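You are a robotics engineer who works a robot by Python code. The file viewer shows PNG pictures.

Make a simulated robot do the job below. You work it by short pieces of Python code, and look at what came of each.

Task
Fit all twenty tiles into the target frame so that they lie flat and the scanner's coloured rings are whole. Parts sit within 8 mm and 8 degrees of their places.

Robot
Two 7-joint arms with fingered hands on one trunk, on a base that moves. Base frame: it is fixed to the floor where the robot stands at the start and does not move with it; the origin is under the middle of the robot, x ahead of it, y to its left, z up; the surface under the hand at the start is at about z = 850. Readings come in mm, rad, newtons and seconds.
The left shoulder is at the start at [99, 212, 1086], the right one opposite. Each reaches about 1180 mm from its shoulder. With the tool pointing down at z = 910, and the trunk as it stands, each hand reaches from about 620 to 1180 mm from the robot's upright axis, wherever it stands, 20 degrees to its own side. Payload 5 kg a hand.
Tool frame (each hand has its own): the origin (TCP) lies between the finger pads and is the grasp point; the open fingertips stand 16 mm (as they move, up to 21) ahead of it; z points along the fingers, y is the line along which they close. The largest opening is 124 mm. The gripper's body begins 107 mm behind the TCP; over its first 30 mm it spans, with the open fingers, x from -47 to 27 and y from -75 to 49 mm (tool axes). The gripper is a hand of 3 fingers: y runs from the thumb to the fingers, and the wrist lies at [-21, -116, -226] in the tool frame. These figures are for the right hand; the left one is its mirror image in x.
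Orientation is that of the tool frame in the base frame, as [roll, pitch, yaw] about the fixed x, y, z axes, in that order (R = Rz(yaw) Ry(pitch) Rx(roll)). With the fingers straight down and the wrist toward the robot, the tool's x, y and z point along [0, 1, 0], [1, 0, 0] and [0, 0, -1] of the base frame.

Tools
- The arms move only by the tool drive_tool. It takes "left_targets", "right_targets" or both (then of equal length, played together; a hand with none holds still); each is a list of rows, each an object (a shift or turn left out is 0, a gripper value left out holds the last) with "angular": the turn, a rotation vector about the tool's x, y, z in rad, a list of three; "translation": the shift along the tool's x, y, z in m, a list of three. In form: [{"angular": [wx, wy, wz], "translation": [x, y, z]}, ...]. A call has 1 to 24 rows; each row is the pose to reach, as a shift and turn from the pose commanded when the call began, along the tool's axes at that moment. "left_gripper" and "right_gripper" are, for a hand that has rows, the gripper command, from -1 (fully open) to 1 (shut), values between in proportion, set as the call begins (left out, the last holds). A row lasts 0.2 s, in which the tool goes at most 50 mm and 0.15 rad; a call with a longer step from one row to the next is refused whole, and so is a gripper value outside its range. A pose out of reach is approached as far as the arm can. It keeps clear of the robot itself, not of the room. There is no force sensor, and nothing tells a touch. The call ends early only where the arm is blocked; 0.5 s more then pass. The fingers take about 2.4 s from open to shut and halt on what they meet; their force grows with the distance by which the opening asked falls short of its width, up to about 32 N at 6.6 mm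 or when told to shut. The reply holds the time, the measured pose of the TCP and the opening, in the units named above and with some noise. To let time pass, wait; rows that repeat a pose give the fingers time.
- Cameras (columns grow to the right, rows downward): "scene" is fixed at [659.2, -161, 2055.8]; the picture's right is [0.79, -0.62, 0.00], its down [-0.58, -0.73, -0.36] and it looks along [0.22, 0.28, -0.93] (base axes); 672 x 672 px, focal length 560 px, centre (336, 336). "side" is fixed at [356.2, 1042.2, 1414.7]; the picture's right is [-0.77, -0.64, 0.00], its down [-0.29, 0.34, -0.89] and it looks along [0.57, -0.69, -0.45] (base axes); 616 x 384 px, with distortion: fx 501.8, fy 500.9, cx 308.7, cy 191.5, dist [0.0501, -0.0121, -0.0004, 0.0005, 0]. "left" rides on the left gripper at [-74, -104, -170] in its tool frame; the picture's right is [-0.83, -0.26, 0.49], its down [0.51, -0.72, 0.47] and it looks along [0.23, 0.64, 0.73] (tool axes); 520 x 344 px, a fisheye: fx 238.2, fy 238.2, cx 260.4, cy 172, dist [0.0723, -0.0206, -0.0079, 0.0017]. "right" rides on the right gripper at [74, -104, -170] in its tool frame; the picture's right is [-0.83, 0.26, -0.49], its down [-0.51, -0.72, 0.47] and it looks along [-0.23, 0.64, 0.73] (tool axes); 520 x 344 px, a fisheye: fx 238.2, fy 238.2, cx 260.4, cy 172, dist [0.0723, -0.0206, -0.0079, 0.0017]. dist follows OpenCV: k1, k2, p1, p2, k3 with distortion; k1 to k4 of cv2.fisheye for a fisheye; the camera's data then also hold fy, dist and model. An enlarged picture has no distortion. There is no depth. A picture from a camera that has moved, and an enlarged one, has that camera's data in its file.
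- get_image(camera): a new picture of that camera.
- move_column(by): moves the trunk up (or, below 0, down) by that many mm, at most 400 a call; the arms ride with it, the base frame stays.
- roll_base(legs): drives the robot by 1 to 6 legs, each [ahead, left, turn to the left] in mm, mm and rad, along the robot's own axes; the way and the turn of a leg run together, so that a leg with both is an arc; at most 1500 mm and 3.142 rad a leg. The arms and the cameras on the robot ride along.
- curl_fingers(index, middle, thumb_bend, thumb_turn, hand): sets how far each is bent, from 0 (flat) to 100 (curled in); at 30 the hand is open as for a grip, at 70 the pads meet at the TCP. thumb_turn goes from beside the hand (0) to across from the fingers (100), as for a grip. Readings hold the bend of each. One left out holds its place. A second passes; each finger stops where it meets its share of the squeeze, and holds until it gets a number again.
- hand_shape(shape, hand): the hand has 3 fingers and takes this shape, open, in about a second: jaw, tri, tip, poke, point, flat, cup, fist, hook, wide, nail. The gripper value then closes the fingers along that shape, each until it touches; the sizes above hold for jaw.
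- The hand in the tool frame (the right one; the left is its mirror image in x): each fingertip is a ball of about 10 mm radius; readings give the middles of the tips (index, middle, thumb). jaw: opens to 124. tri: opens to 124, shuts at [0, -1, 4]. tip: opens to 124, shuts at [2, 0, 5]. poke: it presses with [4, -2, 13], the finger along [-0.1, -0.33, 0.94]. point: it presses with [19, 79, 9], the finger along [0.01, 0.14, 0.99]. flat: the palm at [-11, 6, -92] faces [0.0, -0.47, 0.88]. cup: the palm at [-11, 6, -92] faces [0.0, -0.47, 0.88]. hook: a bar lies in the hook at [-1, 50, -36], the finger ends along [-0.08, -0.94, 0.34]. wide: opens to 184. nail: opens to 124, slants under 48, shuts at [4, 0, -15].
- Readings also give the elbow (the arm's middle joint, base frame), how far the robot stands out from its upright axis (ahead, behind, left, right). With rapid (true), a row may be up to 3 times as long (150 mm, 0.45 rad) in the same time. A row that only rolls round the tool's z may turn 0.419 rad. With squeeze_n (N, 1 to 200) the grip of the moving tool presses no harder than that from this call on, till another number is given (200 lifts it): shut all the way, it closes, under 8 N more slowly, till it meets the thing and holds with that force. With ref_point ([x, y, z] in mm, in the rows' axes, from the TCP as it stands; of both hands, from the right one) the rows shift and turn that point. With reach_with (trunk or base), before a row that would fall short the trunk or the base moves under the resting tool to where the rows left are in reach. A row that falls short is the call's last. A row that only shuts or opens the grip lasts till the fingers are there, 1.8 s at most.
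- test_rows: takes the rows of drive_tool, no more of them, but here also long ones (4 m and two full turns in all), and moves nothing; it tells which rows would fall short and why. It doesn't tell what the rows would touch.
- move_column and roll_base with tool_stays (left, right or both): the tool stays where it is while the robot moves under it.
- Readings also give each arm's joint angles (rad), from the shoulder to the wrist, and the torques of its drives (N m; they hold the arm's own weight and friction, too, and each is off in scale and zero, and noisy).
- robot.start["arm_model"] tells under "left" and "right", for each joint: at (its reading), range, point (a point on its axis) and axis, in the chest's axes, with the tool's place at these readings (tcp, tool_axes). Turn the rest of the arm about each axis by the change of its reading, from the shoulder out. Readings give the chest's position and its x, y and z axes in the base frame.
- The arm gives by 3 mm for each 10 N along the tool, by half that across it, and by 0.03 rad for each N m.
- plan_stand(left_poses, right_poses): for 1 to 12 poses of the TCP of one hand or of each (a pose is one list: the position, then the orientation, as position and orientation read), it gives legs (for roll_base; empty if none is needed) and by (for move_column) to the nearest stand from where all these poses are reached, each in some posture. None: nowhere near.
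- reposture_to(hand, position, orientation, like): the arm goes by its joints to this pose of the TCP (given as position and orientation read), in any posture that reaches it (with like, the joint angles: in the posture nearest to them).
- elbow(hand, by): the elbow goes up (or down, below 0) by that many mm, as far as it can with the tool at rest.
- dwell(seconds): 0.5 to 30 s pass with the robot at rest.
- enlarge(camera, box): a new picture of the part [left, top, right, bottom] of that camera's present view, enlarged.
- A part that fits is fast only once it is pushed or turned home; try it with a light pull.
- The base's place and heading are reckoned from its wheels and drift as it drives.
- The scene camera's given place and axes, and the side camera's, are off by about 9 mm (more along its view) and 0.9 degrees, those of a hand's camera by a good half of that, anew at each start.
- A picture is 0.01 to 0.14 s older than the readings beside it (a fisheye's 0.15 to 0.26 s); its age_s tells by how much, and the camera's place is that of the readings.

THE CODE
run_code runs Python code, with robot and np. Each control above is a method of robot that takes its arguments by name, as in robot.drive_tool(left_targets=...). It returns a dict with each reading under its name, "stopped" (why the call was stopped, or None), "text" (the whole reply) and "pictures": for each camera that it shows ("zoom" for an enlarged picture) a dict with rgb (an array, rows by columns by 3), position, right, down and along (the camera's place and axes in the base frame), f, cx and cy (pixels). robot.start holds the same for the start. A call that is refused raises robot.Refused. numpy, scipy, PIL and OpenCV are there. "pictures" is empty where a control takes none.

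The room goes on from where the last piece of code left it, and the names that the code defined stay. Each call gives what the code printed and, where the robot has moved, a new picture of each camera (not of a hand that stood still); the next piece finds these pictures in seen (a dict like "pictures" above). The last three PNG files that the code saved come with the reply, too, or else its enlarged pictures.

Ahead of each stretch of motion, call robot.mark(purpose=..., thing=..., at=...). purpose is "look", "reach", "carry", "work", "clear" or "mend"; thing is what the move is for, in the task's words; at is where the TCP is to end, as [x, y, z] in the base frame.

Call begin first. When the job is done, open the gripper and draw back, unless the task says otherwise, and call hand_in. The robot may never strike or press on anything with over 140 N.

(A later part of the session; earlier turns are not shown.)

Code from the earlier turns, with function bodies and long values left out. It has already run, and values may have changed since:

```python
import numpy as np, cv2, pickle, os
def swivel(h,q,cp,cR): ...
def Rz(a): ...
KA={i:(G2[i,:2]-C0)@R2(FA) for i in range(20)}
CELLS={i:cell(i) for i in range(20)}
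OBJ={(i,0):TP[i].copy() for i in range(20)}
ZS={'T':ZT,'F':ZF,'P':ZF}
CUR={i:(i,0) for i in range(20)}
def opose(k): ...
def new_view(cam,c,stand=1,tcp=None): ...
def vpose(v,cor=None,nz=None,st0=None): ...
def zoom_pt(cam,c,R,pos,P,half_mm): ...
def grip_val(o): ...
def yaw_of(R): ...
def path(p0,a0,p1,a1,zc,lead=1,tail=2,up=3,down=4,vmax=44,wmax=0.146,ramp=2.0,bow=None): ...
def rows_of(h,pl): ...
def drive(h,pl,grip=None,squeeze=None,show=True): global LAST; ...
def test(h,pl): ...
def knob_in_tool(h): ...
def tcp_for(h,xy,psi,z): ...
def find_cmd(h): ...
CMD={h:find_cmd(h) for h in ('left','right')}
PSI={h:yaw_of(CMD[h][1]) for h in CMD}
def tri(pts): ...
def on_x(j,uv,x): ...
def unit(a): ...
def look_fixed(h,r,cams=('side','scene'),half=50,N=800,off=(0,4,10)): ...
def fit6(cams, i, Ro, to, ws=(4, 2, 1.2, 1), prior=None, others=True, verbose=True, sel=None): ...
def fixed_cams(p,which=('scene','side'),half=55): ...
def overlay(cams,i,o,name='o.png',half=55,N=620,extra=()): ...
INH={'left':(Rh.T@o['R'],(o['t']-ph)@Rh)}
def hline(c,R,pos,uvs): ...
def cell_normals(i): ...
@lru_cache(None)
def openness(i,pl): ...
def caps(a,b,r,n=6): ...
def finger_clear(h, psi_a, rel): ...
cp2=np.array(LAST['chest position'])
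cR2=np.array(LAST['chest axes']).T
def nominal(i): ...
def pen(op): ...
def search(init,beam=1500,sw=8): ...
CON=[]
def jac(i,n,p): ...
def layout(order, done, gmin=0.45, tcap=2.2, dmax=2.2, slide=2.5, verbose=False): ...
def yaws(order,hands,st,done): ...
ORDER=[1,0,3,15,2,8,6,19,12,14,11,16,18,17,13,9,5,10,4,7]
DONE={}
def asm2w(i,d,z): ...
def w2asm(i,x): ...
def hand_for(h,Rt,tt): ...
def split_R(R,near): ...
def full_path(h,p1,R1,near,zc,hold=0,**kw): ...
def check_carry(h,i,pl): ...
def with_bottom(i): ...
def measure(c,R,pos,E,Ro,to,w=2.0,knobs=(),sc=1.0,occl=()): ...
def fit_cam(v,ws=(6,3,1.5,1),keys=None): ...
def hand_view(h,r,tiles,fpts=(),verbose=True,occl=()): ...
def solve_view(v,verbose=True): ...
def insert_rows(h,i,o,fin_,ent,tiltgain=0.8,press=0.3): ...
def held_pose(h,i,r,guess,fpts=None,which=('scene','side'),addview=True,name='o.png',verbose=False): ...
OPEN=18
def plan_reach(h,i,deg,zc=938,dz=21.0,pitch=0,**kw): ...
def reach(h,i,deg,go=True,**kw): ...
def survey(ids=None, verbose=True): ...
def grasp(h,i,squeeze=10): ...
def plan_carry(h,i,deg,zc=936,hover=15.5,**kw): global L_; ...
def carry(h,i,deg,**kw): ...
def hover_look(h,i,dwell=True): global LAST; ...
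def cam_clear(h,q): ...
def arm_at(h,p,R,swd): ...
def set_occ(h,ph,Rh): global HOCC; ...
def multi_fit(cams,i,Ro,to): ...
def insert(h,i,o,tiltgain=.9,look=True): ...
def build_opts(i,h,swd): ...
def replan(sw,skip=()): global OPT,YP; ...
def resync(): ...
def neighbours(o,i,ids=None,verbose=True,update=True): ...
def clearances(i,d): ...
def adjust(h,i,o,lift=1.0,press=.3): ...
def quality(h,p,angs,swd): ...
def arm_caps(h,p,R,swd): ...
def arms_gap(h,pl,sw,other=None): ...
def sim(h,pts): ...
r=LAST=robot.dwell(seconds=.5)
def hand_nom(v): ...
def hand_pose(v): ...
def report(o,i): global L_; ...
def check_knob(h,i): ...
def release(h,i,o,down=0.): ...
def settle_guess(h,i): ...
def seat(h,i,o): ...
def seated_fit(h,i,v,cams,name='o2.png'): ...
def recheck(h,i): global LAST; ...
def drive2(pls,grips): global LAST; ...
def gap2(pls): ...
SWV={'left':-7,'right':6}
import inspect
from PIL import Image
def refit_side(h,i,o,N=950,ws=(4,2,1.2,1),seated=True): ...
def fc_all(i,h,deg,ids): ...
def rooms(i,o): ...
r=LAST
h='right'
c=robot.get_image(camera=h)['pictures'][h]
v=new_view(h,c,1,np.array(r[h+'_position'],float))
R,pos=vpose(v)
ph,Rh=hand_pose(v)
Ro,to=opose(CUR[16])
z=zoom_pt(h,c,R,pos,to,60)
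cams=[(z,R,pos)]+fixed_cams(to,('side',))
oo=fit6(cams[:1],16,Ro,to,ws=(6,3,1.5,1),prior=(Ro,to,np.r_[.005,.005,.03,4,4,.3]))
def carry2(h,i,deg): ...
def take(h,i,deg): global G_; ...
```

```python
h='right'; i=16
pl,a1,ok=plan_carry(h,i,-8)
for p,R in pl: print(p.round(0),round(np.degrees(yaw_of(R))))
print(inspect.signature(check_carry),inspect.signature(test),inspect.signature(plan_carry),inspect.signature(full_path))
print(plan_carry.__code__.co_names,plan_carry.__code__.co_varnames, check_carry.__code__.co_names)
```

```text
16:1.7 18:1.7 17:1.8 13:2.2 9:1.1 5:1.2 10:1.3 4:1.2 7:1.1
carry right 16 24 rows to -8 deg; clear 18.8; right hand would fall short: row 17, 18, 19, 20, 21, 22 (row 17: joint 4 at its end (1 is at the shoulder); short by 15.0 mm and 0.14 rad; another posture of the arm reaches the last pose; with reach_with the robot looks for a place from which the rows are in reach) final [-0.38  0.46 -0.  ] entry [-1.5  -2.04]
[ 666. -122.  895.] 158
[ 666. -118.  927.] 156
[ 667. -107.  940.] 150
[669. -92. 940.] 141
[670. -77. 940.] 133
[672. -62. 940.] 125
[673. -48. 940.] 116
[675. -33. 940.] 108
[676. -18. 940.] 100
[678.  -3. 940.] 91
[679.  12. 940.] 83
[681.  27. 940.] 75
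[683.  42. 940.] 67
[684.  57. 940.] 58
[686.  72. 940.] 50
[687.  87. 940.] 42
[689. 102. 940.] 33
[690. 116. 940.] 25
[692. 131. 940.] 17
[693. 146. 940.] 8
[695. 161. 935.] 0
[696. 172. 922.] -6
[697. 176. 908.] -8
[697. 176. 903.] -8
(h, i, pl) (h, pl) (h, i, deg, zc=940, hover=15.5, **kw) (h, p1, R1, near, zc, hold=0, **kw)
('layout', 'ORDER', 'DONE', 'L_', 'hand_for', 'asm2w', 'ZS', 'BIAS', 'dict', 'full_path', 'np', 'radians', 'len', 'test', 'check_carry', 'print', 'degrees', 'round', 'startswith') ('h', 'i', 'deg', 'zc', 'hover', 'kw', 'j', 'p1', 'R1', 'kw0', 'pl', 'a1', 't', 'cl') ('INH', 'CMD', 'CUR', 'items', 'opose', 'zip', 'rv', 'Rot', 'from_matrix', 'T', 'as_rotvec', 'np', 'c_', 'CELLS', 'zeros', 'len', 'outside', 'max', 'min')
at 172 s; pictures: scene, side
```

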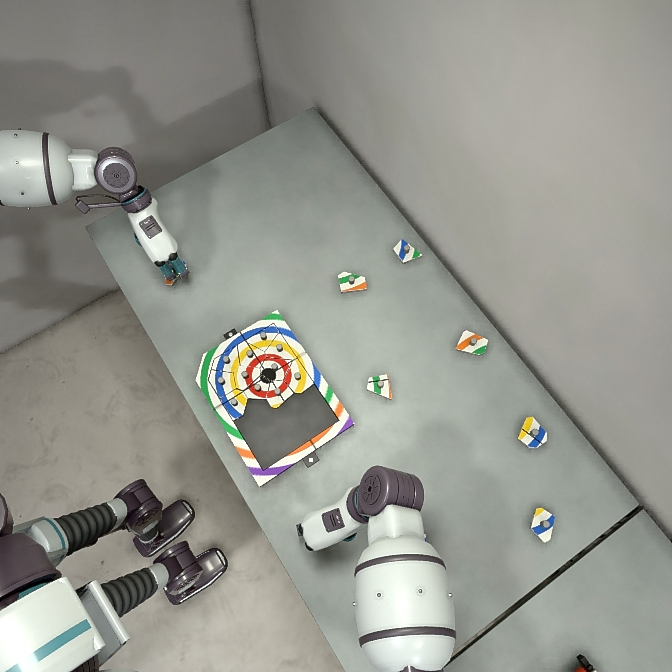

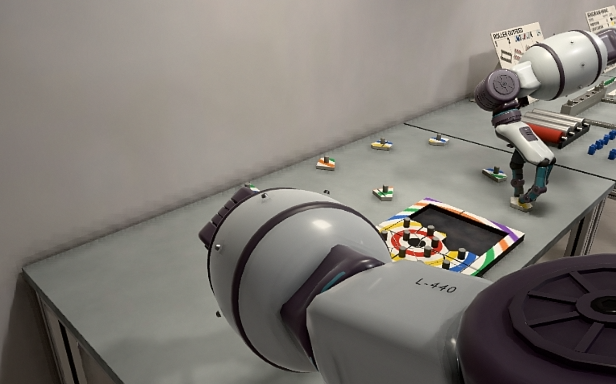

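```python
def bend(pl,p0,lead=0.,bow=0.):
    a=p0[:2]; b=pl[-1][0][:2]; L=np.linalg.norm(b-a); out=[]
    for p,R in pl:
        u=np.clip((p[:2]-a)@(b-a)/L**2,0,1); w=u+lead*np.sin(np.pi*u)**2*0+lead*u*(1-u)*4*min(1,u*4)
        q=p.copy(); q[:2]=p[:2]+(b-a)*(min(w,1)-u)+np.array([bow,0])*np.sin(np.pi*u)**2; out.append((q,R))
    return out
for lead,bow in ((.15,0),(.2,0),(.1,30),(.2,20),(.2,35),(.24,25)):
    q=bend(pl,CMD[h][0],lead,bow); print(lead,bow,round(check_carry(h,i,q),1),test(h,q)[:150])
    sh=np.array(LAST.get('right_shoulder',[320,-48,1286]))
    print('   wrist-shoulder',[round(np.linalg.norm(p+R@[-21,-116,-226]-sh)) for p,R in q][8:])
```

```text
0.15 0 18.8 every row is in reach
   wrist-shoulder [422, 407, 391, 376, 361, 347, 336, 328, 323, 321, 324, 331, 343, 359, 368, 370]
0.2 0 18.8 every row is in reach
   wrist-shoulder [422, 408, 392, 377, 363, 350, 340, 332, 327, 326, 328, 334, 345, 359, 368, 370]
0.1 30 18.8 every row is in reach
   wrist-shoulder [445, 433, 418, 403, 387, 370, 355, 342, 332, 326, 325, 330, 342, 358, 368, 370]
0.2 20 18.8 every row is in reach
   wrist-shoulder [438, 425, 411, 396, 381, 367, 354, 343, 336, 332, 332, 336, 346, 359, 368, 370]
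0.2 35 18.8 every row is in reach
   wrist-shoulder [449, 438, 425, 410, 395, 380, 365, 352, 342, 336, 334, 337, 346, 359, 368, 370]
0.24 25 18.8 every row is in reach
   wrist-shoulder [442, 430, 417, 403, 388, 374, 361, 350, 342, 337, 336, 339, 347, 360, 368, 370]
at 172 s; pictures: scene, side
```

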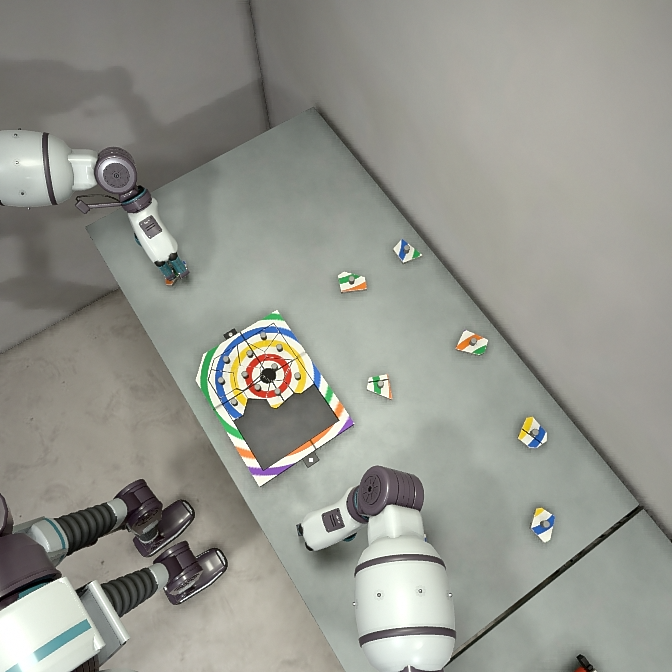

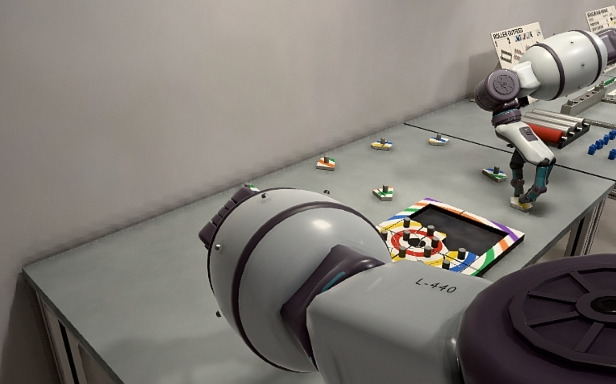

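```python
def go_carry(h,i,pl,a1):
    gp=arms_gap(h,pl,SWV); print('  arms, wall',gp); assert gp[0]>40 and gp[1]>5
    robot.mark(purpose='carry',thing='tile',at=(pl[-1][0]-[0,0,15.5]).round().tolist())
    drive(h,pl); PSI[h]=a1; q=np.array(LAST[h+'_joint angles']); SWV[h]=np.degrees(swivel(h,q,cp2,cR2)); print('  swivel %.0f'%SWV[h],'cam',np.round(cam_clear(h,q)))
    o=hover_look(h,i); report(o,i); return o
o=go_carry('right',16,bend(pl,CMD['right'][0],.2,35),a1)
```

```text
arms, wall (269, 413)
right t 177.1 pos [697.1 176.2 902.4] err [ 0.6  0.1 -1.1] [ 3.5 -2.3  1.2] open 2.1 elbow [ 677. -259. 1112.] q [ 1.57  0.53 -1.67  2.42  0.47 -1.9   1.91] chest z 1292.0
  swivel -11 cam [-76.  81.]
BA rms 0.144 Z {'T': np.float64(861.77), 'F': np.float64(867.73), 'P': np.float64(867.73)} sdZ 0.92 sc 0.9977 F [762.35 217.94] -4.85 [0.28 0.27]
  tile 16 t [694.48 174.19 890.9 ] yaw -9.25 tilt [-7.41  2.66] n [47] frac 0.96 rms 0.09 sd [1.6  1.7  1.02] [1.61 0.96 3.03]
  tile 16 t [695.2  173.69 889.56] yaw -8.90 tilt [-6.74  1.02] n [49, 20, 0] frac 0.95 rms 0.11 sd [0.85 1.09 0.44] [0.13 0.06 0.3 ]
  frame pts 1359 nz [-0.3 -0.8  0.2 -0.5 -0.7 -0.2] in hand [-3.5 -2.4 13.9] [7.3 2.6] asm [-4.58 -1.45 -4.05] height 21.84
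  nb 11 [80, 166] frac 1.00 sd 0.16 asm [-0.35  0.29 -1.95] was [-0.32  0.26 -1.88] 
  nb 12 [245, 9] frac 1.00 sd 0.16 asm [-0.56 -0.07 -0.12] was [-0.59 -0.15 -0.06] 
  nb 14 [110, 5] frac 0.90 sd 0.39 asm [-0.51  0.21  0.96] was [-0.49  0.26  0.78] 
  entry [-1.58 -2.15 -0.  ] room 1.8 final [-0.42  0.35 -0.  ] error [-2.99  0.71 -4.05] tilt [-6.7  1. ] hand-only diff [-0.72  0.51  1.34] true-cmd [0.9 0.7 0.1]
at 178 s; pictures: scene, right, side, o.png
```

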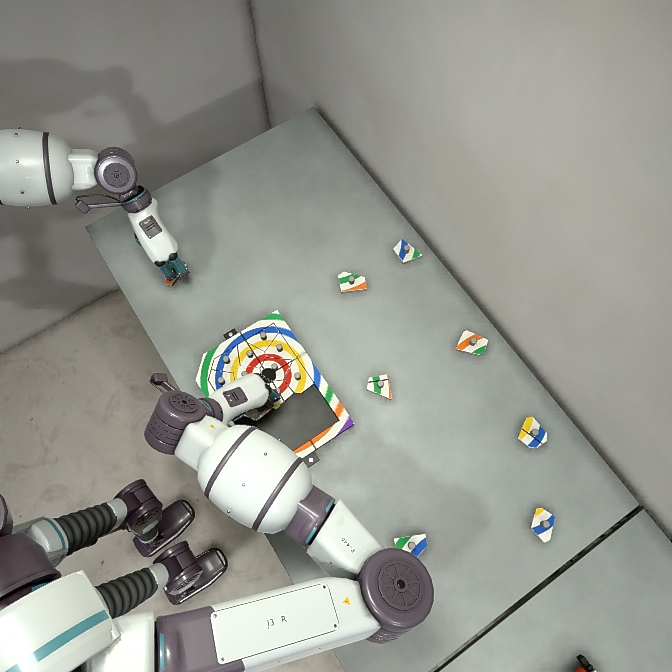

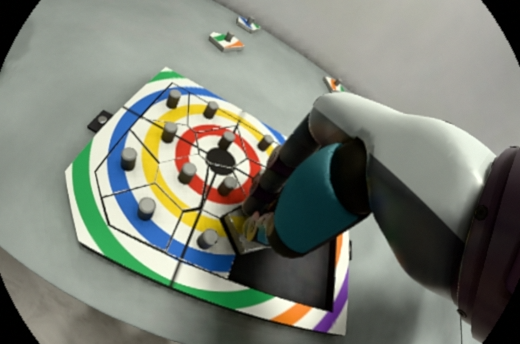

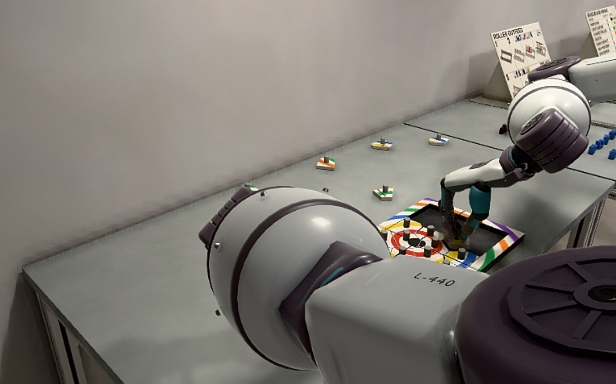

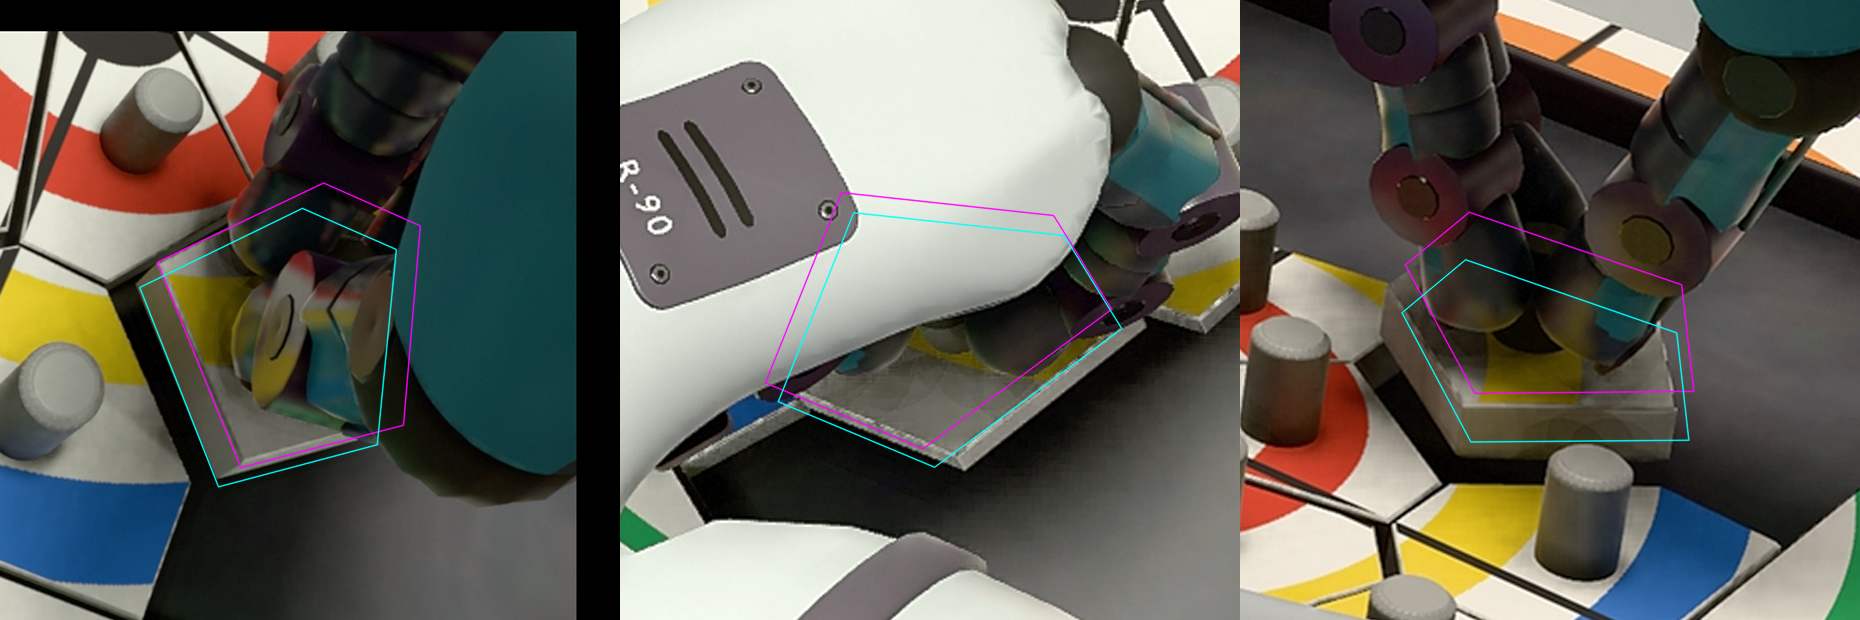

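```python
from scipy.spatial.transform import Rotation as Rot
def robust(h,i,o,k0=None,yaws_=(-3,0,3),N=620):
    ph,Rh=hand_pose(o['view']); s=1 if h=='left' else -1
    k0=np.array([s*4.2,1.0,20.]) if k0 is None else np.array(k0); t0=ph+Rh@k0
    cams=o['cams'] if len(o['cams'])==3 else [o['cams'][0]]+fixed_cams(t0,('scene','side'))
    set_occ(h,ph,Rh); out=[]
    for dy in yaws_:
        for dx in ([0,0],[1.5,0],[-1.5,0],[0,1.5],[0,-1.5]):
            R0=Rz(OBJ['F'][2]+np.radians(dy))
            oo=fit6(cams,i,R0,t0+np.r_[dx,0],ws=(3,2,1.2,1),prior=(R0,t0,np.r_[.05,.05,.06,2,2,1.5]),verbose=False)
            if oo is not None: out.append(oo)
    set_occ(None,0,0)
    out.sort(key=lambda q:-sum(q['n']))
    for q in out[:5]: print('  ',q['t'].round(2),'yaw %.2f'%np.degrees(q['yaw']),q['tilt'].round(1),q['n'],'frac %.2f rms %.2f'%(q['frac'],q['rms']))
    oo=out[0]; on=dict(o); on.update({k:oo[k] for k in ('R','t','sd','n','frac','rms','yaw','tilt','pts')}); on['cams']=cams
    overlay(cams,i,oo,'o.png',N=N)
    im=np.array(Image.open('o.png').convert('RGB')).astype(float); Image.fromarray((255*(im/255)**.65).astype(np.uint8)).save('o.png')
    INH[h]=(Rh.T@on['R'],(on['t']-ph)@Rh); d=w2asm(i,np.r_[on['t'][:2],on['yaw']])
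    print('  in hand',INH[h][1].round(1),'asm',(d*[1,1,57.3]).round(2),'height %.2f'%(on['t'][2]-ZS['P']),'sd',np.round(oo['sd'],2))
    return on
o=robust('right',16,o); report(o,16)
```

```text
[698.77 171.73 882.39] yaw -6.82 [-1.7  1.7] [63, 58, 64] frac 0.87 rms 0.20
   [698.77 171.73 882.38] yaw -6.80 [-1.7  1.7] [63, 58, 64] frac 0.87 rms 0.20
   [698.77 171.72 882.36] yaw -6.79 [-1.5  1.8] [61, 58, 66] frac 0.88 rms 0.21
   [698.75 171.72 882.43] yaw -6.84 [-1.6  1.6] [61, 60, 64] frac 0.86 rms 0.21
   [698.78 171.74 882.37] yaw -6.81 [-1.7  1.8] [64, 57, 63] frac 0.87 rms 0.20
  in hand [-5.   1.1 21.2] asm [-0.86 -3.09 -1.97] height 14.66 sd [0.01 0.01 0.   0.05 0.04 0.13]
  nb 11 [80, 166] frac 1.00 sd 0.16 asm [-0.35  0.29 -1.95] was [-0.35  0.29 -1.95] 
  nb 12 [246, 11] frac 1.00 sd 0.16 asm [-0.56 -0.07 -0.12] was [-0.56 -0.07 -0.12] 
  nb 14 [114, 5] frac 0.90 sd 0.36 asm [-0.52  0.23  0.85] was [-0.51  0.21  0.96] 
  entry [-1.56 -2.08 -0.  ] room 1.7 final [-0.42  0.42 -0.  ] error [ 0.7  -1.01 -1.97] tilt [-1.7  1.7] hand-only diff [-4.29  2.46  8.51] true-cmd [0.9 0.7 0.1]
at 178 s; pictures: o.png
```

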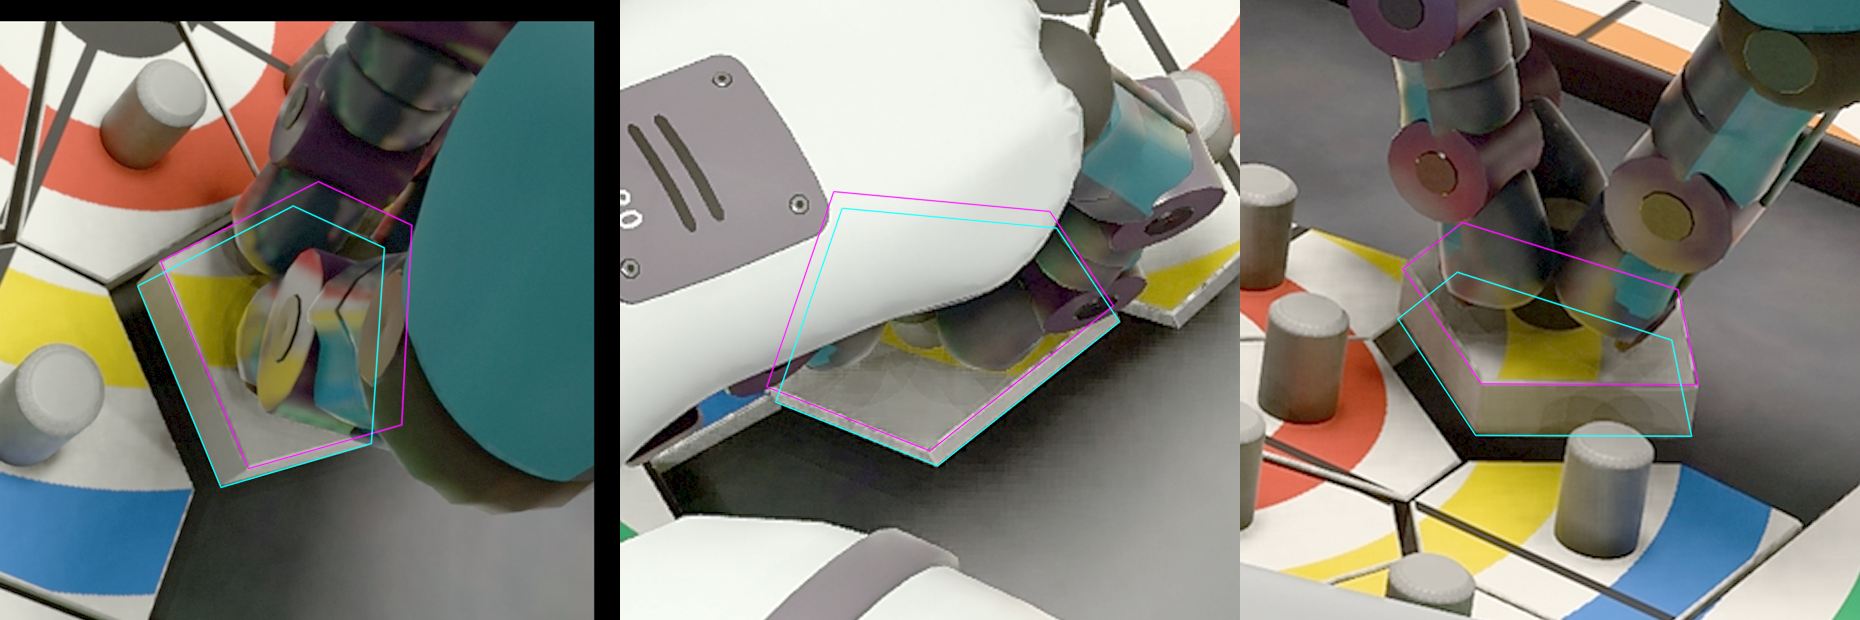

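```python
o2=seat('right',16,o)
```

```text
right t 179.3 pos [696.8 178.9 888.2] err [ 0.2 -0.   0.5] [2.9 3.  1.6] open 2.8 elbow [ 667. -266. 1106.] q [ 1.55  0.55 -1.7   2.42  0.39 -1.84  1.89] chest z 1292.0
  seated 16 asm [-1.2   0.59 -0.87] height -0.39 (by grip -0.29) tilt [ 0.6 -0.5] n [34, 49] frac 0.98 rms 0.12 slip [-0.7 -0.1 -0.1]
  nb 11 [55, 166] frac 1.00 sd 0.18 asm [-0.32  0.32 -1.93] was [-0.35  0.29 -1.95] 
  nb 12 [264, 0] frac 1.00 sd 0.16 asm [-0.54 -0.02 -0.13] was [-0.56 -0.07 -0.12] 
  nb 14 [93, 18] frac 0.94 sd 0.39 asm [-0.55  0.48  0.23] was [-0.52  0.23  0.85] 
  off target [-0.78  0.17 -0.87] gaps {12: [-0.2, 0.3], 11: [1.9, 1.5], 14: [0.9, 1.6]}
at 180 s; pictures: scene, right, side, o2.png
```

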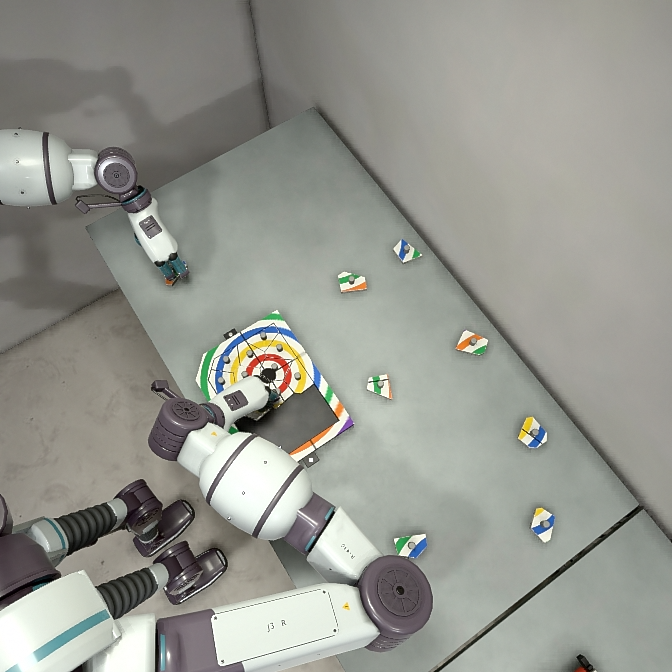

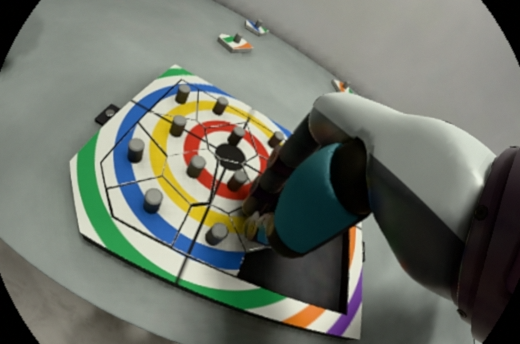

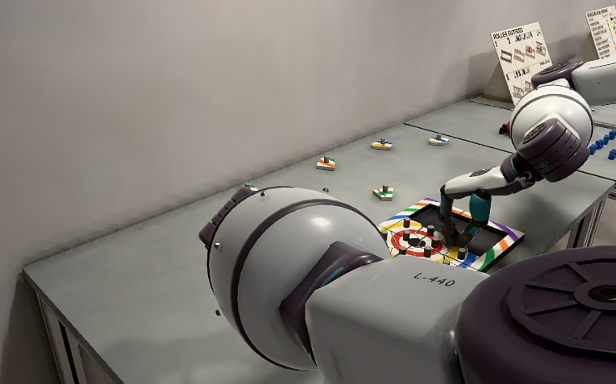

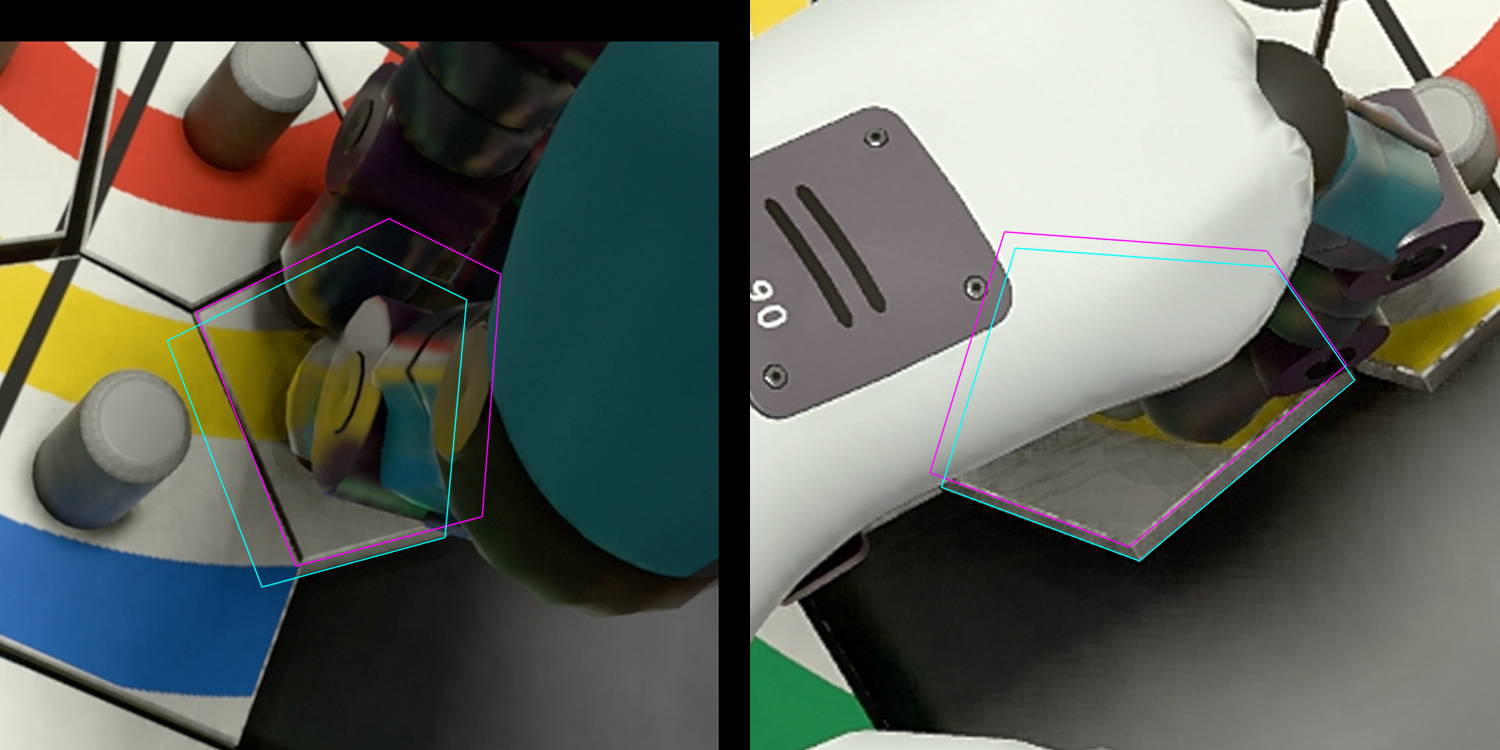

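```python
replan({'left':-9,'right':SWV['right']},skip=[16])
pl=reach('right',18,-10,go=False); print(OBJ[18,0])
sh=np.array([320,-48,1286.]); print([round(np.linalg.norm(p+R@[-21,-116,-226]-sh)) for p,R in pl])
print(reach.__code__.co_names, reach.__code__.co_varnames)
```

```text
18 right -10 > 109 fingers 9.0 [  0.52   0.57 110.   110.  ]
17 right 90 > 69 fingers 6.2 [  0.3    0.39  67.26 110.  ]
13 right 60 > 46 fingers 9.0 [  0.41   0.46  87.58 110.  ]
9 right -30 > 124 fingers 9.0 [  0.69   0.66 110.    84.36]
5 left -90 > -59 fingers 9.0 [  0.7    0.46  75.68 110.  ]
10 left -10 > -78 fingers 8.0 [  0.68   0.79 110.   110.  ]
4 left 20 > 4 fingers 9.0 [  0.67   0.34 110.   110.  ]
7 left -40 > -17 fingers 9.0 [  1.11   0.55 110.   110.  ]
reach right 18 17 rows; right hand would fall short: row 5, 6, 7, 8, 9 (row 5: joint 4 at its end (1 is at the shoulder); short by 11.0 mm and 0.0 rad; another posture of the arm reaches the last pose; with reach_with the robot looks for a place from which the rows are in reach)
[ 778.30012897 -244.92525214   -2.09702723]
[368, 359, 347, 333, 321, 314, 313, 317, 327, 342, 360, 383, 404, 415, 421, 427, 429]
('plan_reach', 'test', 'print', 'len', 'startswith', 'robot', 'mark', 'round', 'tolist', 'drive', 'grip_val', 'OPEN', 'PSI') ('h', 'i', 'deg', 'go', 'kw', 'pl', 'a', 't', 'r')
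at 180 s; pictures: scene, side
```

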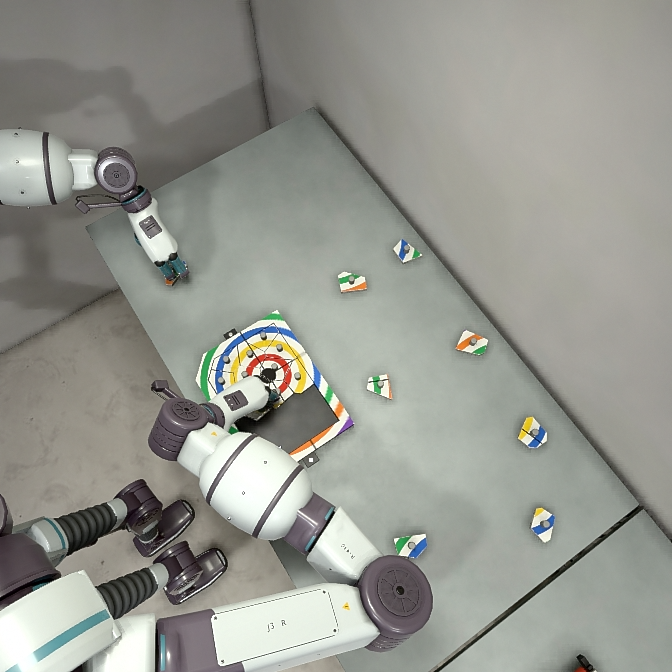

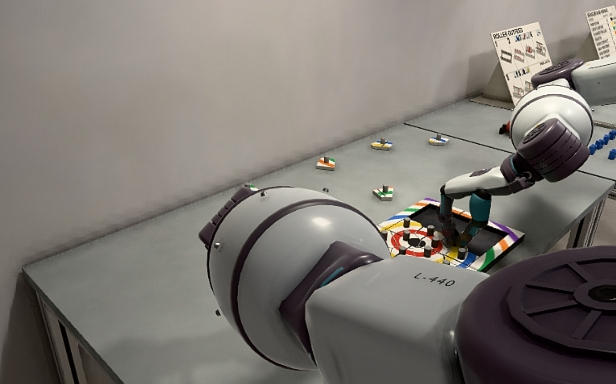

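```python
def bowx(pl,p0,bow):
    a=p0[:2]; b=pl[-1][0][:2]; L=np.linalg.norm(b-a); out=[]
    for p,R in pl:
        u=np.clip((p[:2]-a)@(b-a)/L**2,0,1); q=p.copy(); q[0]+=bow*np.sin(np.pi*u**.85); out.append((q,R))
    return out
def reach_b(h,i,deg,bow,**kw):
    pl,a=plan_reach(h,i,deg,**kw); pl=bowx(pl,CMD[h][0],bow); t=test(h,pl)
    st=[np.linalg.norm(q[0]-p[0]) for p,q in zip([CMD[h]]+pl[:-1],pl)]
    print(len(pl),t,'max step %.1f'%max(st),[round(np.linalg.norm(p+R@[-21,-116,-226]-sh)) for p,R in pl]); assert t.startswith('every') and max(st)<49.5
    return pl,a
pl,a=reach_b('right',18,-10,45,vmax=42)
release('right',16,o2)
robot.mark(purpose='reach',thing='tile',at=pl[-1][0].round().tolist())
drive('right',pl,grip=grip_val(OPEN)); PSI['right']=a
k=check_knob('right',18); survey()
```

```text
18 every row is in reach max step 43.0 [368, 359, 351, 348, 347, 349, 352, 356, 361, 367, 374, 383, 395, 406, 415, 421, 427, 429]
right t 185.3 pos [ 776.5 -241.1  880.5] err [ 0.3  0.6 -1.5] [-1.7  1.9  5.7] open 20.2 elbow [ 349. -521. 1255.] q [ 1.54  1.49 -1.58  2.26  0.6  -0.97  1.28] chest z 1292.9
  knob in tool [-4.7  2.3 20.8] n [85] frac 1.00 swivel 11 cam [-99.  50.]
  placed 1 278 0.07 moved [-0.   -0.01 -0.01] asm [-0.46  0.83  0.13]
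  placed 0 244 0.07 moved [-0. -0. -0.] asm [0.81 0.21 0.3 ]
  placed 3 282 0.12 moved [-0.    0.    0.01] asm [0.73 0.83 0.08]
  placed 15 268 0.08 moved [-0.    0.01  0.  ] asm [0.84 0.04 0.03]
  placed 2 277 0.08 moved [-0.   -0.    0.01] asm [-0.08  0.17  0.81]
  placed 8 225 0.08 moved [ 0.    0.01 -0.01] asm [0.48 1.9  0.3 ]
  placed 6 252 0.06 moved [-0. -0. -0.] asm [ 0.19  0.13 -0.  ]
  placed 19 290 0.08 moved [-0.  0. -0.] asm [ 0.82 -0.17 -0.05]
  placed 12 263 0.10 moved [-0.06 -0.12  0.07] asm [-0.59 -0.15 -0.06]
  placed 14 180 0.08 moved [ 0.05 -0.22  0.53] asm [-0.49  0.27  0.76]
  placed 11 241 0.06 moved [ 0.09 -0.08  0.19] asm [-0.22  0.25 -1.74]
  placed 16 211 0.10 moved [ 0.76 -1.23 -0.12] asm [-0.34 -0.57 -0.99]
at 185 s; pictures: scene, right, side, k.png
```

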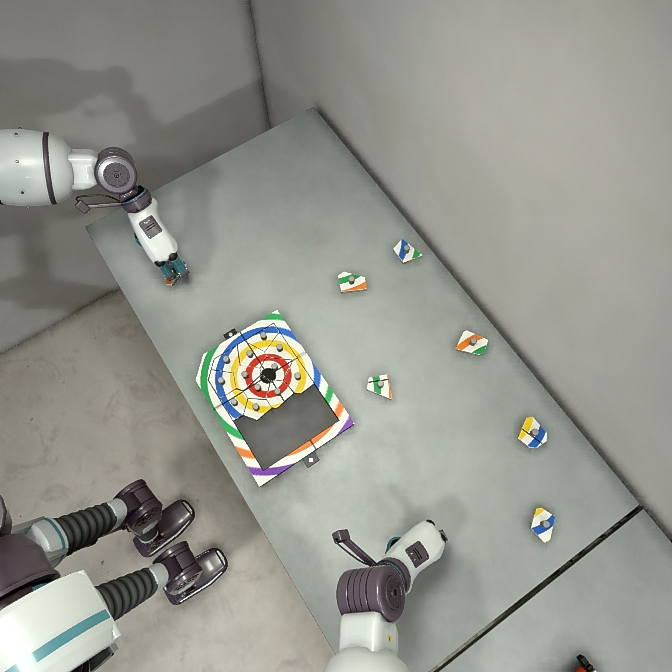

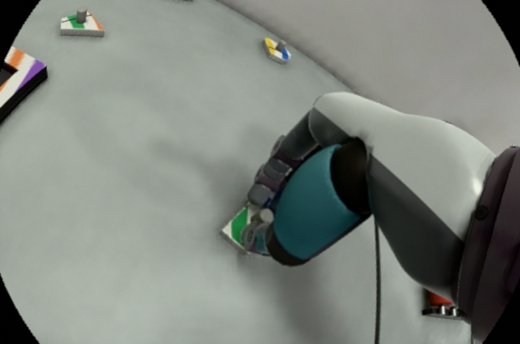

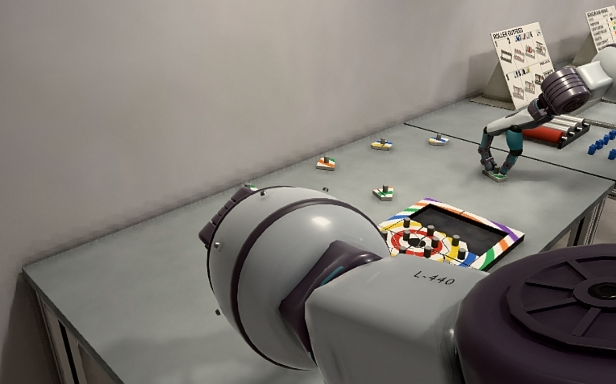

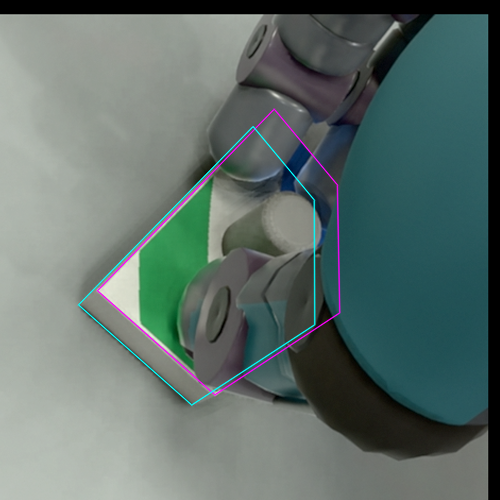

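```python
rest=[j for j in ORDER if j not in DONE]
Lx=layout(rest,DONE,verbose=True)
for j in rest: print(j,(Lx[j][0]*[1,1,57.3]).round(2),(Lx[j][1]*[1,1,57.3]).round(2),round(Lx[j][2],2))
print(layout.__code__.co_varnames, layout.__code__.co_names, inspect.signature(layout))
print(type(CELLS), type(KA))
img=np.full((1000,1000,3),255,np.uint8)
import cv2
f=lambda p:(int(500+p[0]*3.4),int(500-p[1]*3.4))
for j in range(20):
    P=np.array(CELLS[j])+KA[j]
    cv2.polylines(img,[np.array([f(p) for p in P])],True,(0,0,0) if j in DONE else (255,0,0),1); cv2.putText(img,str(j),f(KA[j]),0,.7,(0,0,255),2)
Image.fromarray(img).save('lay.png')
```

```text
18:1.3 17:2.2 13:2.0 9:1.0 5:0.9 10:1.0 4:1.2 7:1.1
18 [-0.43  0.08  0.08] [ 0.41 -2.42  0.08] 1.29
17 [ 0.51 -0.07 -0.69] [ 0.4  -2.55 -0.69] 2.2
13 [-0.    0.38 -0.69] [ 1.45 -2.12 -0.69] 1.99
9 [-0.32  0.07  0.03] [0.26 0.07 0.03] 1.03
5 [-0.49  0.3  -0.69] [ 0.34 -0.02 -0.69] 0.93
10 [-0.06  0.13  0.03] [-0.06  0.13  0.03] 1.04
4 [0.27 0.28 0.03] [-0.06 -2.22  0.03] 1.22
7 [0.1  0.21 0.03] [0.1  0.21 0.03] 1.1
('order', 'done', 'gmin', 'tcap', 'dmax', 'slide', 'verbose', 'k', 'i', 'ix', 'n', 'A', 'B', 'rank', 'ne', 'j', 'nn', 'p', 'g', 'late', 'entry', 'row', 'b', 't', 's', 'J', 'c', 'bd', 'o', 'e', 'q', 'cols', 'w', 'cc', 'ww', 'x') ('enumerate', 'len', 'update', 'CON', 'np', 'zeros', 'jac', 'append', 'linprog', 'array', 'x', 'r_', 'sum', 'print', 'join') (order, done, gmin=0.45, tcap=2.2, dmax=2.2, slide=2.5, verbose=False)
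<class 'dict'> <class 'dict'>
at 185 s; pictures: lay.png
```

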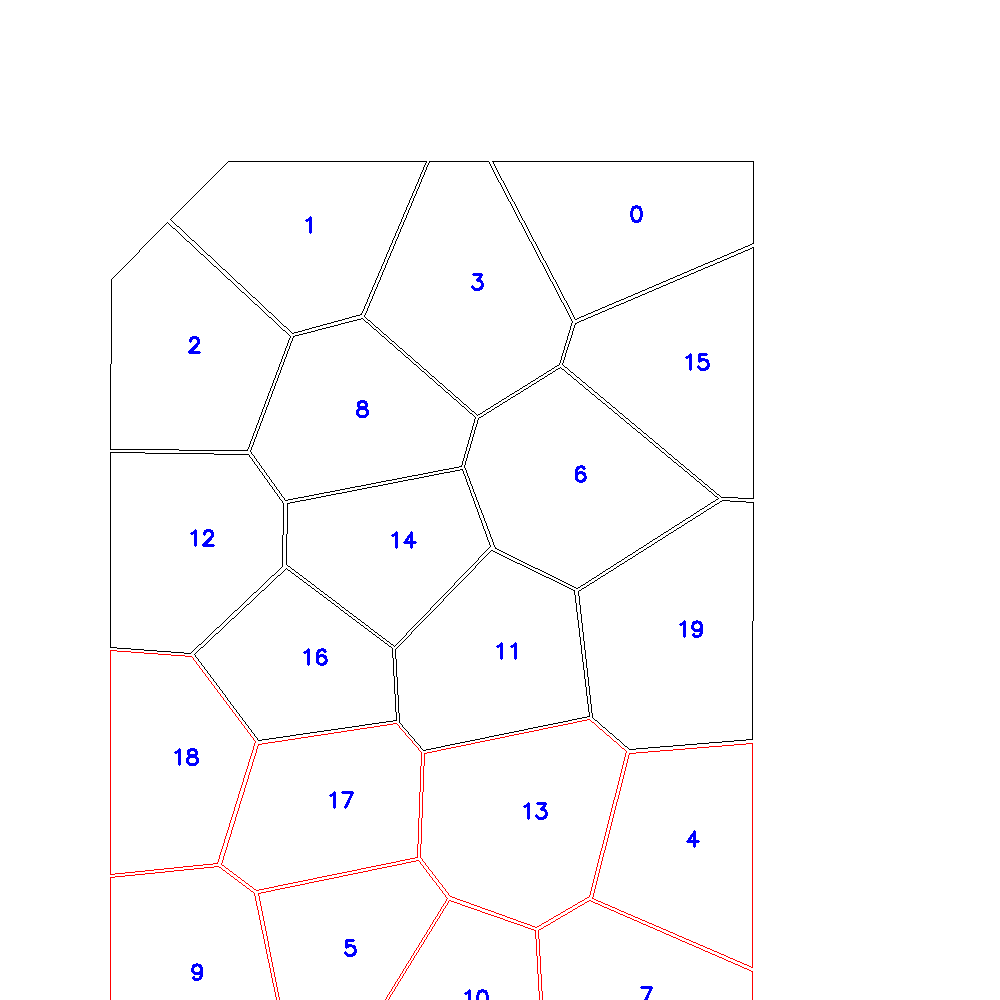

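```python
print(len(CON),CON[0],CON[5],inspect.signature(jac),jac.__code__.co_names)
print([c for c in CON if 18 in c[:2]])
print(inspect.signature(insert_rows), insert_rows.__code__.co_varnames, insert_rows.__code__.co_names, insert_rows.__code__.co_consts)
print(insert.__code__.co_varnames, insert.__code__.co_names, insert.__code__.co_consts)
import dis
dis.dis(jac)
```

```text
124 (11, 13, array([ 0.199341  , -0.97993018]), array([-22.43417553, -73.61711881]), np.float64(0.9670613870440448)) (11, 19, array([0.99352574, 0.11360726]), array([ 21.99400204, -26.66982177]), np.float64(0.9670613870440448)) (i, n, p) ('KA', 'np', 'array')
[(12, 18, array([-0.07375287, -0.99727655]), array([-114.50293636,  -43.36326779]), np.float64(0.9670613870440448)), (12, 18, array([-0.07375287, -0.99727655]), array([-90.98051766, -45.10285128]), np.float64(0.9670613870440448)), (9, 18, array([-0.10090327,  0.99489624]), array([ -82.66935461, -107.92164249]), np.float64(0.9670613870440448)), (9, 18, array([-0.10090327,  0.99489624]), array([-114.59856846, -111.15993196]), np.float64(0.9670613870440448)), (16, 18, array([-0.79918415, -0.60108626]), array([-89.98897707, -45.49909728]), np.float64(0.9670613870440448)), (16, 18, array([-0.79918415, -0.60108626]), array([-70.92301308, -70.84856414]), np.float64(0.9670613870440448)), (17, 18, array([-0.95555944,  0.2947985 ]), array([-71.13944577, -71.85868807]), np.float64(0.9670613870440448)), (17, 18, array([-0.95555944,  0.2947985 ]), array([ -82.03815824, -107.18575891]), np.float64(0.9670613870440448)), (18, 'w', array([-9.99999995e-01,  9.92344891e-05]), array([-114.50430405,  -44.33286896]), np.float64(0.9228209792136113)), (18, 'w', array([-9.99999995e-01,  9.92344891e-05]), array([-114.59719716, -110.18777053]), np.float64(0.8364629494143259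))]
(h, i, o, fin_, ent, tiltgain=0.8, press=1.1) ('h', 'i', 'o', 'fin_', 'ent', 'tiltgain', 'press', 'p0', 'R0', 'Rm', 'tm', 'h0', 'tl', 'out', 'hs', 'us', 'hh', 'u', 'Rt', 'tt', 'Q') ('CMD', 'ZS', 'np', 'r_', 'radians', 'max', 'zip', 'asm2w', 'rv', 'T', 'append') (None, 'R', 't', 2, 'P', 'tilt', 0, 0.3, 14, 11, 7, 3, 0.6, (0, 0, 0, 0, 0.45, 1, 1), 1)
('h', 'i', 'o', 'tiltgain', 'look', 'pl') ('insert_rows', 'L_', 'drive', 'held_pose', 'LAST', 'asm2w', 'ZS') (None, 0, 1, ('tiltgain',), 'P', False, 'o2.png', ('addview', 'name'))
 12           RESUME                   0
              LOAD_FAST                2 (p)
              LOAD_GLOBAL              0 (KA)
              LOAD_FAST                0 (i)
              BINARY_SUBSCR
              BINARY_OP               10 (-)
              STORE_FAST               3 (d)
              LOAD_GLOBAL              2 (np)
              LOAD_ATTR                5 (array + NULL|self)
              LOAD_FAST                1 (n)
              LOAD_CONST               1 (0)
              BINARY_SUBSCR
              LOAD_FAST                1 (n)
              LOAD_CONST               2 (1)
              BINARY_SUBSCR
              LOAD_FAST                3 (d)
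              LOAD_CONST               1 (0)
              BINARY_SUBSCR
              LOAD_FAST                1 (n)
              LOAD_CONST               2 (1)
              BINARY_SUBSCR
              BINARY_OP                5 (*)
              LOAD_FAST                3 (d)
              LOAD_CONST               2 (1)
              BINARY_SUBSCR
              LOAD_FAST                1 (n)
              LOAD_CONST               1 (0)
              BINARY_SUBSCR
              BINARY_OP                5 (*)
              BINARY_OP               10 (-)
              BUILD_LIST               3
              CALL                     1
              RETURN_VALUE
at 185 s; pictures: none, as the robot has not moved
```

```python
from scipy.optimize import linprog, minimize
def gap_rows(ids,fixed):
    # gaps = A x + b for movable ids; fixed: {id:d}
    ix={j:3*k for k,j in enumerate(ids)}; A=[];b=[]
    for i,j,n,p,g in CON:
        if not((i in ix or i in fixed) and (j=='w' or j in ix or j in fixed)): continue
        row=np.zeros(3*len(ids)); c=g
        for t,s in ((i,-1),(j,1)):
            if t=='w': continue
            if t in ix: row[ix[t]:ix[t]+3]+=s*jac(t,n,p)
            else: c+=s*jac(t,n,p)@fixed[t]
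        A.append(row); b.append(c)
    return np.array(A),np.array(b),ix
def pushed(i,d,D=None):
    D=DONE if D is None else D; ids=list(D); A,b,ix=gap_rows(ids,{i:np.array(d)}); x0=np.concatenate([D[j] for j in ids]); W=np.tile([1,1,22.],len(ids))
    g0=np.minimum(A@x0+b,0); keep=np.array([True]*len(b))
    res=minimize(lambda y:.5*y@y,np.zeros(len(x0)),jac=lambda y:y,constraints=[{'type':'ineq','fun':lambda y:A@(x0+y/W)+b,'jac':lambda y:A/W}],method='SLSQP',options={'maxiter':300})
    x=x0+res.x/W; return res.success,{j:x[ix[j]:ix[j]+3] for j in ids}
def try_push(i,ds):
    for d in ds:
        d=np.array(d,float)*[1,1,1/57.3]; ok,Dn=pushed(i,d); 
        mv={j:(Dn[j]-DONE[j])[:2].round(1).tolist() for j in Dn if np.abs(Dn[j]-DONE[j])[:2].max()>.15}
        print((d*[1,1,57.3]).round(1),ok,mv if ok else '')
        if ok: Dn[i]=d; layout([j for j in ORDER if j not in Dn],Dn,verbose=True)
try_push(18,[(-.5,y,0) for y in (.5,1,1.5,2,2.5,3,3.5)])
```

```text
[-0.5  0.5  0. ] True {}
17:2.2 13:2.0 9:1.0 5:0.9 10:1.1 4:1.2 7:1.1
[-0.5  1.   0. ] True {12: [0.0, 0.2]}
17:2.2 13:2.0 9:1.0 5:0.9 10:1.0 4:1.2 7:1.1
[-0.5  1.5  0. ] True {12: [0.1, 0.7], 16: [0.2, 0.2]}
17:2.2 13:2.1 9:1.1 5:1.0 10:1.1 4:1.2 7:1.1
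[-0.5  2.   0. ] True {12: [0.1, 1.2], 16: [0.4, 0.3]}
17:2.2 13:2.1 9:1.1 5:1.1 10:1.1 4:1.2 7:1.1
[-0.5  2.5  0. ] True {2: [0.0, 0.4], 12: [0.1, 1.7], 16: [0.6, 0.5]}
17:2.2 13:2.1 9:1.1 5:1.1 10:1.2 4:1.2 7:1.1
[-0.5  3.   0. ] True {2: [0.0, 0.9], 12: [0.2, 2.2], 16: [0.8, 0.7]}
17:2.2 13:2.1 9:1.1 5:1.2 10:1.3 4:1.2 7:1.1
[-0.5  3.5  0. ] True {2: [0.2, 1.4], 12: [0.3, 2.7], 11: [0.3, 0.0], 16: [1.0, 0.9]}
17:2.2 13:2.0 9:1.2 5:1.2 10:1.3 4:1.3 7:1.2
at 185 s; pictures: none, as the robot has not moved
```

```python
def chain(steps):
    D=dict(DONE)
    for i,d in steps:
        d=np.array(d,float)*[1,1,1/57.3]; ok,Dn=pushed(i,d,D)
        mv={j:(Dn[j]-D[j])[:2].round(1).tolist() for j in Dn if np.abs(Dn[j]-D[j])[:2].max()>.15}
        print(i,(d*[1,1,57.3]).round(1),ok,mv)
        if not ok: return
        D=Dn; D[i]=d
        Lx=layout([j for j in ORDER if j not in D],D,verbose=True,dmax=3.5)
    for j in Lx: print('    ',j,(Lx[j][0]*[1,1,57.3]).round(1),(Lx[j][1]*[1,1,57.3]).round(1),round(Lx[j][2],2))
chain([(18,(-.5,2,0)),(17,(0,2,0)),(13,(0,2,0))])
chain([(18,(-.5,2.5,0)),(17,(0,2.8,0)),(13,(0,2.8,0))])
chain([(18,(-.5,1.5,0)),(17,(0,1.3,0)),(13,(0,1.3,0))])
```

```text
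18 [-0.5  2.   0. ] True {12: [0.1, 1.2], 16: [0.4, 0.3]}
17:2.2 13:2.1 9:1.1 5:1.1 10:1.1 4:1.2 7:1.1
17 [0. 2. 0.] True {11: [0.4, 0.3], 16: [-0.2, 1.3]}
13:2.2 9:1.6 5:1.2 10:1.5 4:1.4 7:1.2
13 [0. 2. 0.] True {11: [-0.1, 0.4]}
9:1.6 5:1.6 10:1.9 4:1.6 7:1.5
     9 [-0.3  0.1  0. ] [0.8 0.6 0. ] 1.58
     5 [-1.1  1.2  0. ] [0.2 0.7 0. ] 1.6
     10 [-1.8  1.   0. ] [-0.1  1.   0. ] 1.92
     4 [0.7 0.4 0. ] [-0.4 -2.1  0. ] 1.56
     7 [-1.2  0.6  0. ] [-1.2  0.6  0. ] 1.53
18 [-0.5  2.5  0. ] True {2: [0.0, 0.4], 12: [0.1, 1.7], 16: [0.6, 0.5]}
17:2.2 13:2.1 9:1.1 5:1.1 10:1.2 4:1.2 7:1.1
17 [0.  2.8 0. ] True {14: [0.2, 0.3], 11: [0.7, 0.6], 16: [-0.5, 1.9]}
13:2.0 9:1.9 5:1.5 10:1.6 4:1.3 7:1.3
13 [0.  2.8 0. ] True {6: [0.2, 0.4], 19: [0.3, 0.7], 11: [-0.5, 0.9]}
9:1.9 5:1.8 10:2.2 4:1.6 7:1.6
     9 [-0.3  0.9  0. ] [1.1 0.9 0. ] 1.85
     5 [-0.8  0.8  0. ] [0.5 0.8 0. ] 1.76
     10 [-1.1  1.2  0. ] [0.8 1.2 0. ] 2.16
     4 [0.5 1.  0. ] [-0.4 -1.5  0. ] 1.59
     7 [-0.4  0.7  0. ] [-0.4  0.7  0. ] 1.6
18 [-0.5  1.5  0. ] True {12: [0.1, 0.7], 16: [0.2, 0.2]}
17:2.2 13:2.1 9:1.1 5:1.0 10:1.1 4:1.2 7:1.1
17 [0.  1.3 0. ] True {16: [-0.1, 0.7]}
13:2.1 9:1.3 5:1.2 10:1.3 4:1.2 7:1.1
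13 [0.  1.3 0. ] True {11: [-0.1, 0.3]}
9:1.3 5:1.5 10:1.6 4:1.5 7:1.4
     9 [-0.3 -0.5  0. ] [0.6 0.4 0. ] 1.35
     5 [-1.1  0.5  0. ] [-0.   0.5  0. ] 1.46
     10 [-1.   0.7  0. ] [-0.2  0.7  0. ] 1.61
     4 [0.7 0.3 0. ] [-0.3 -2.2  0. ] 1.49
     7 [-0.6  0.5  0. ] [-0.6  0.5  0. ] 1.36
at 185 s; pictures: none, as the robot has not moved
```

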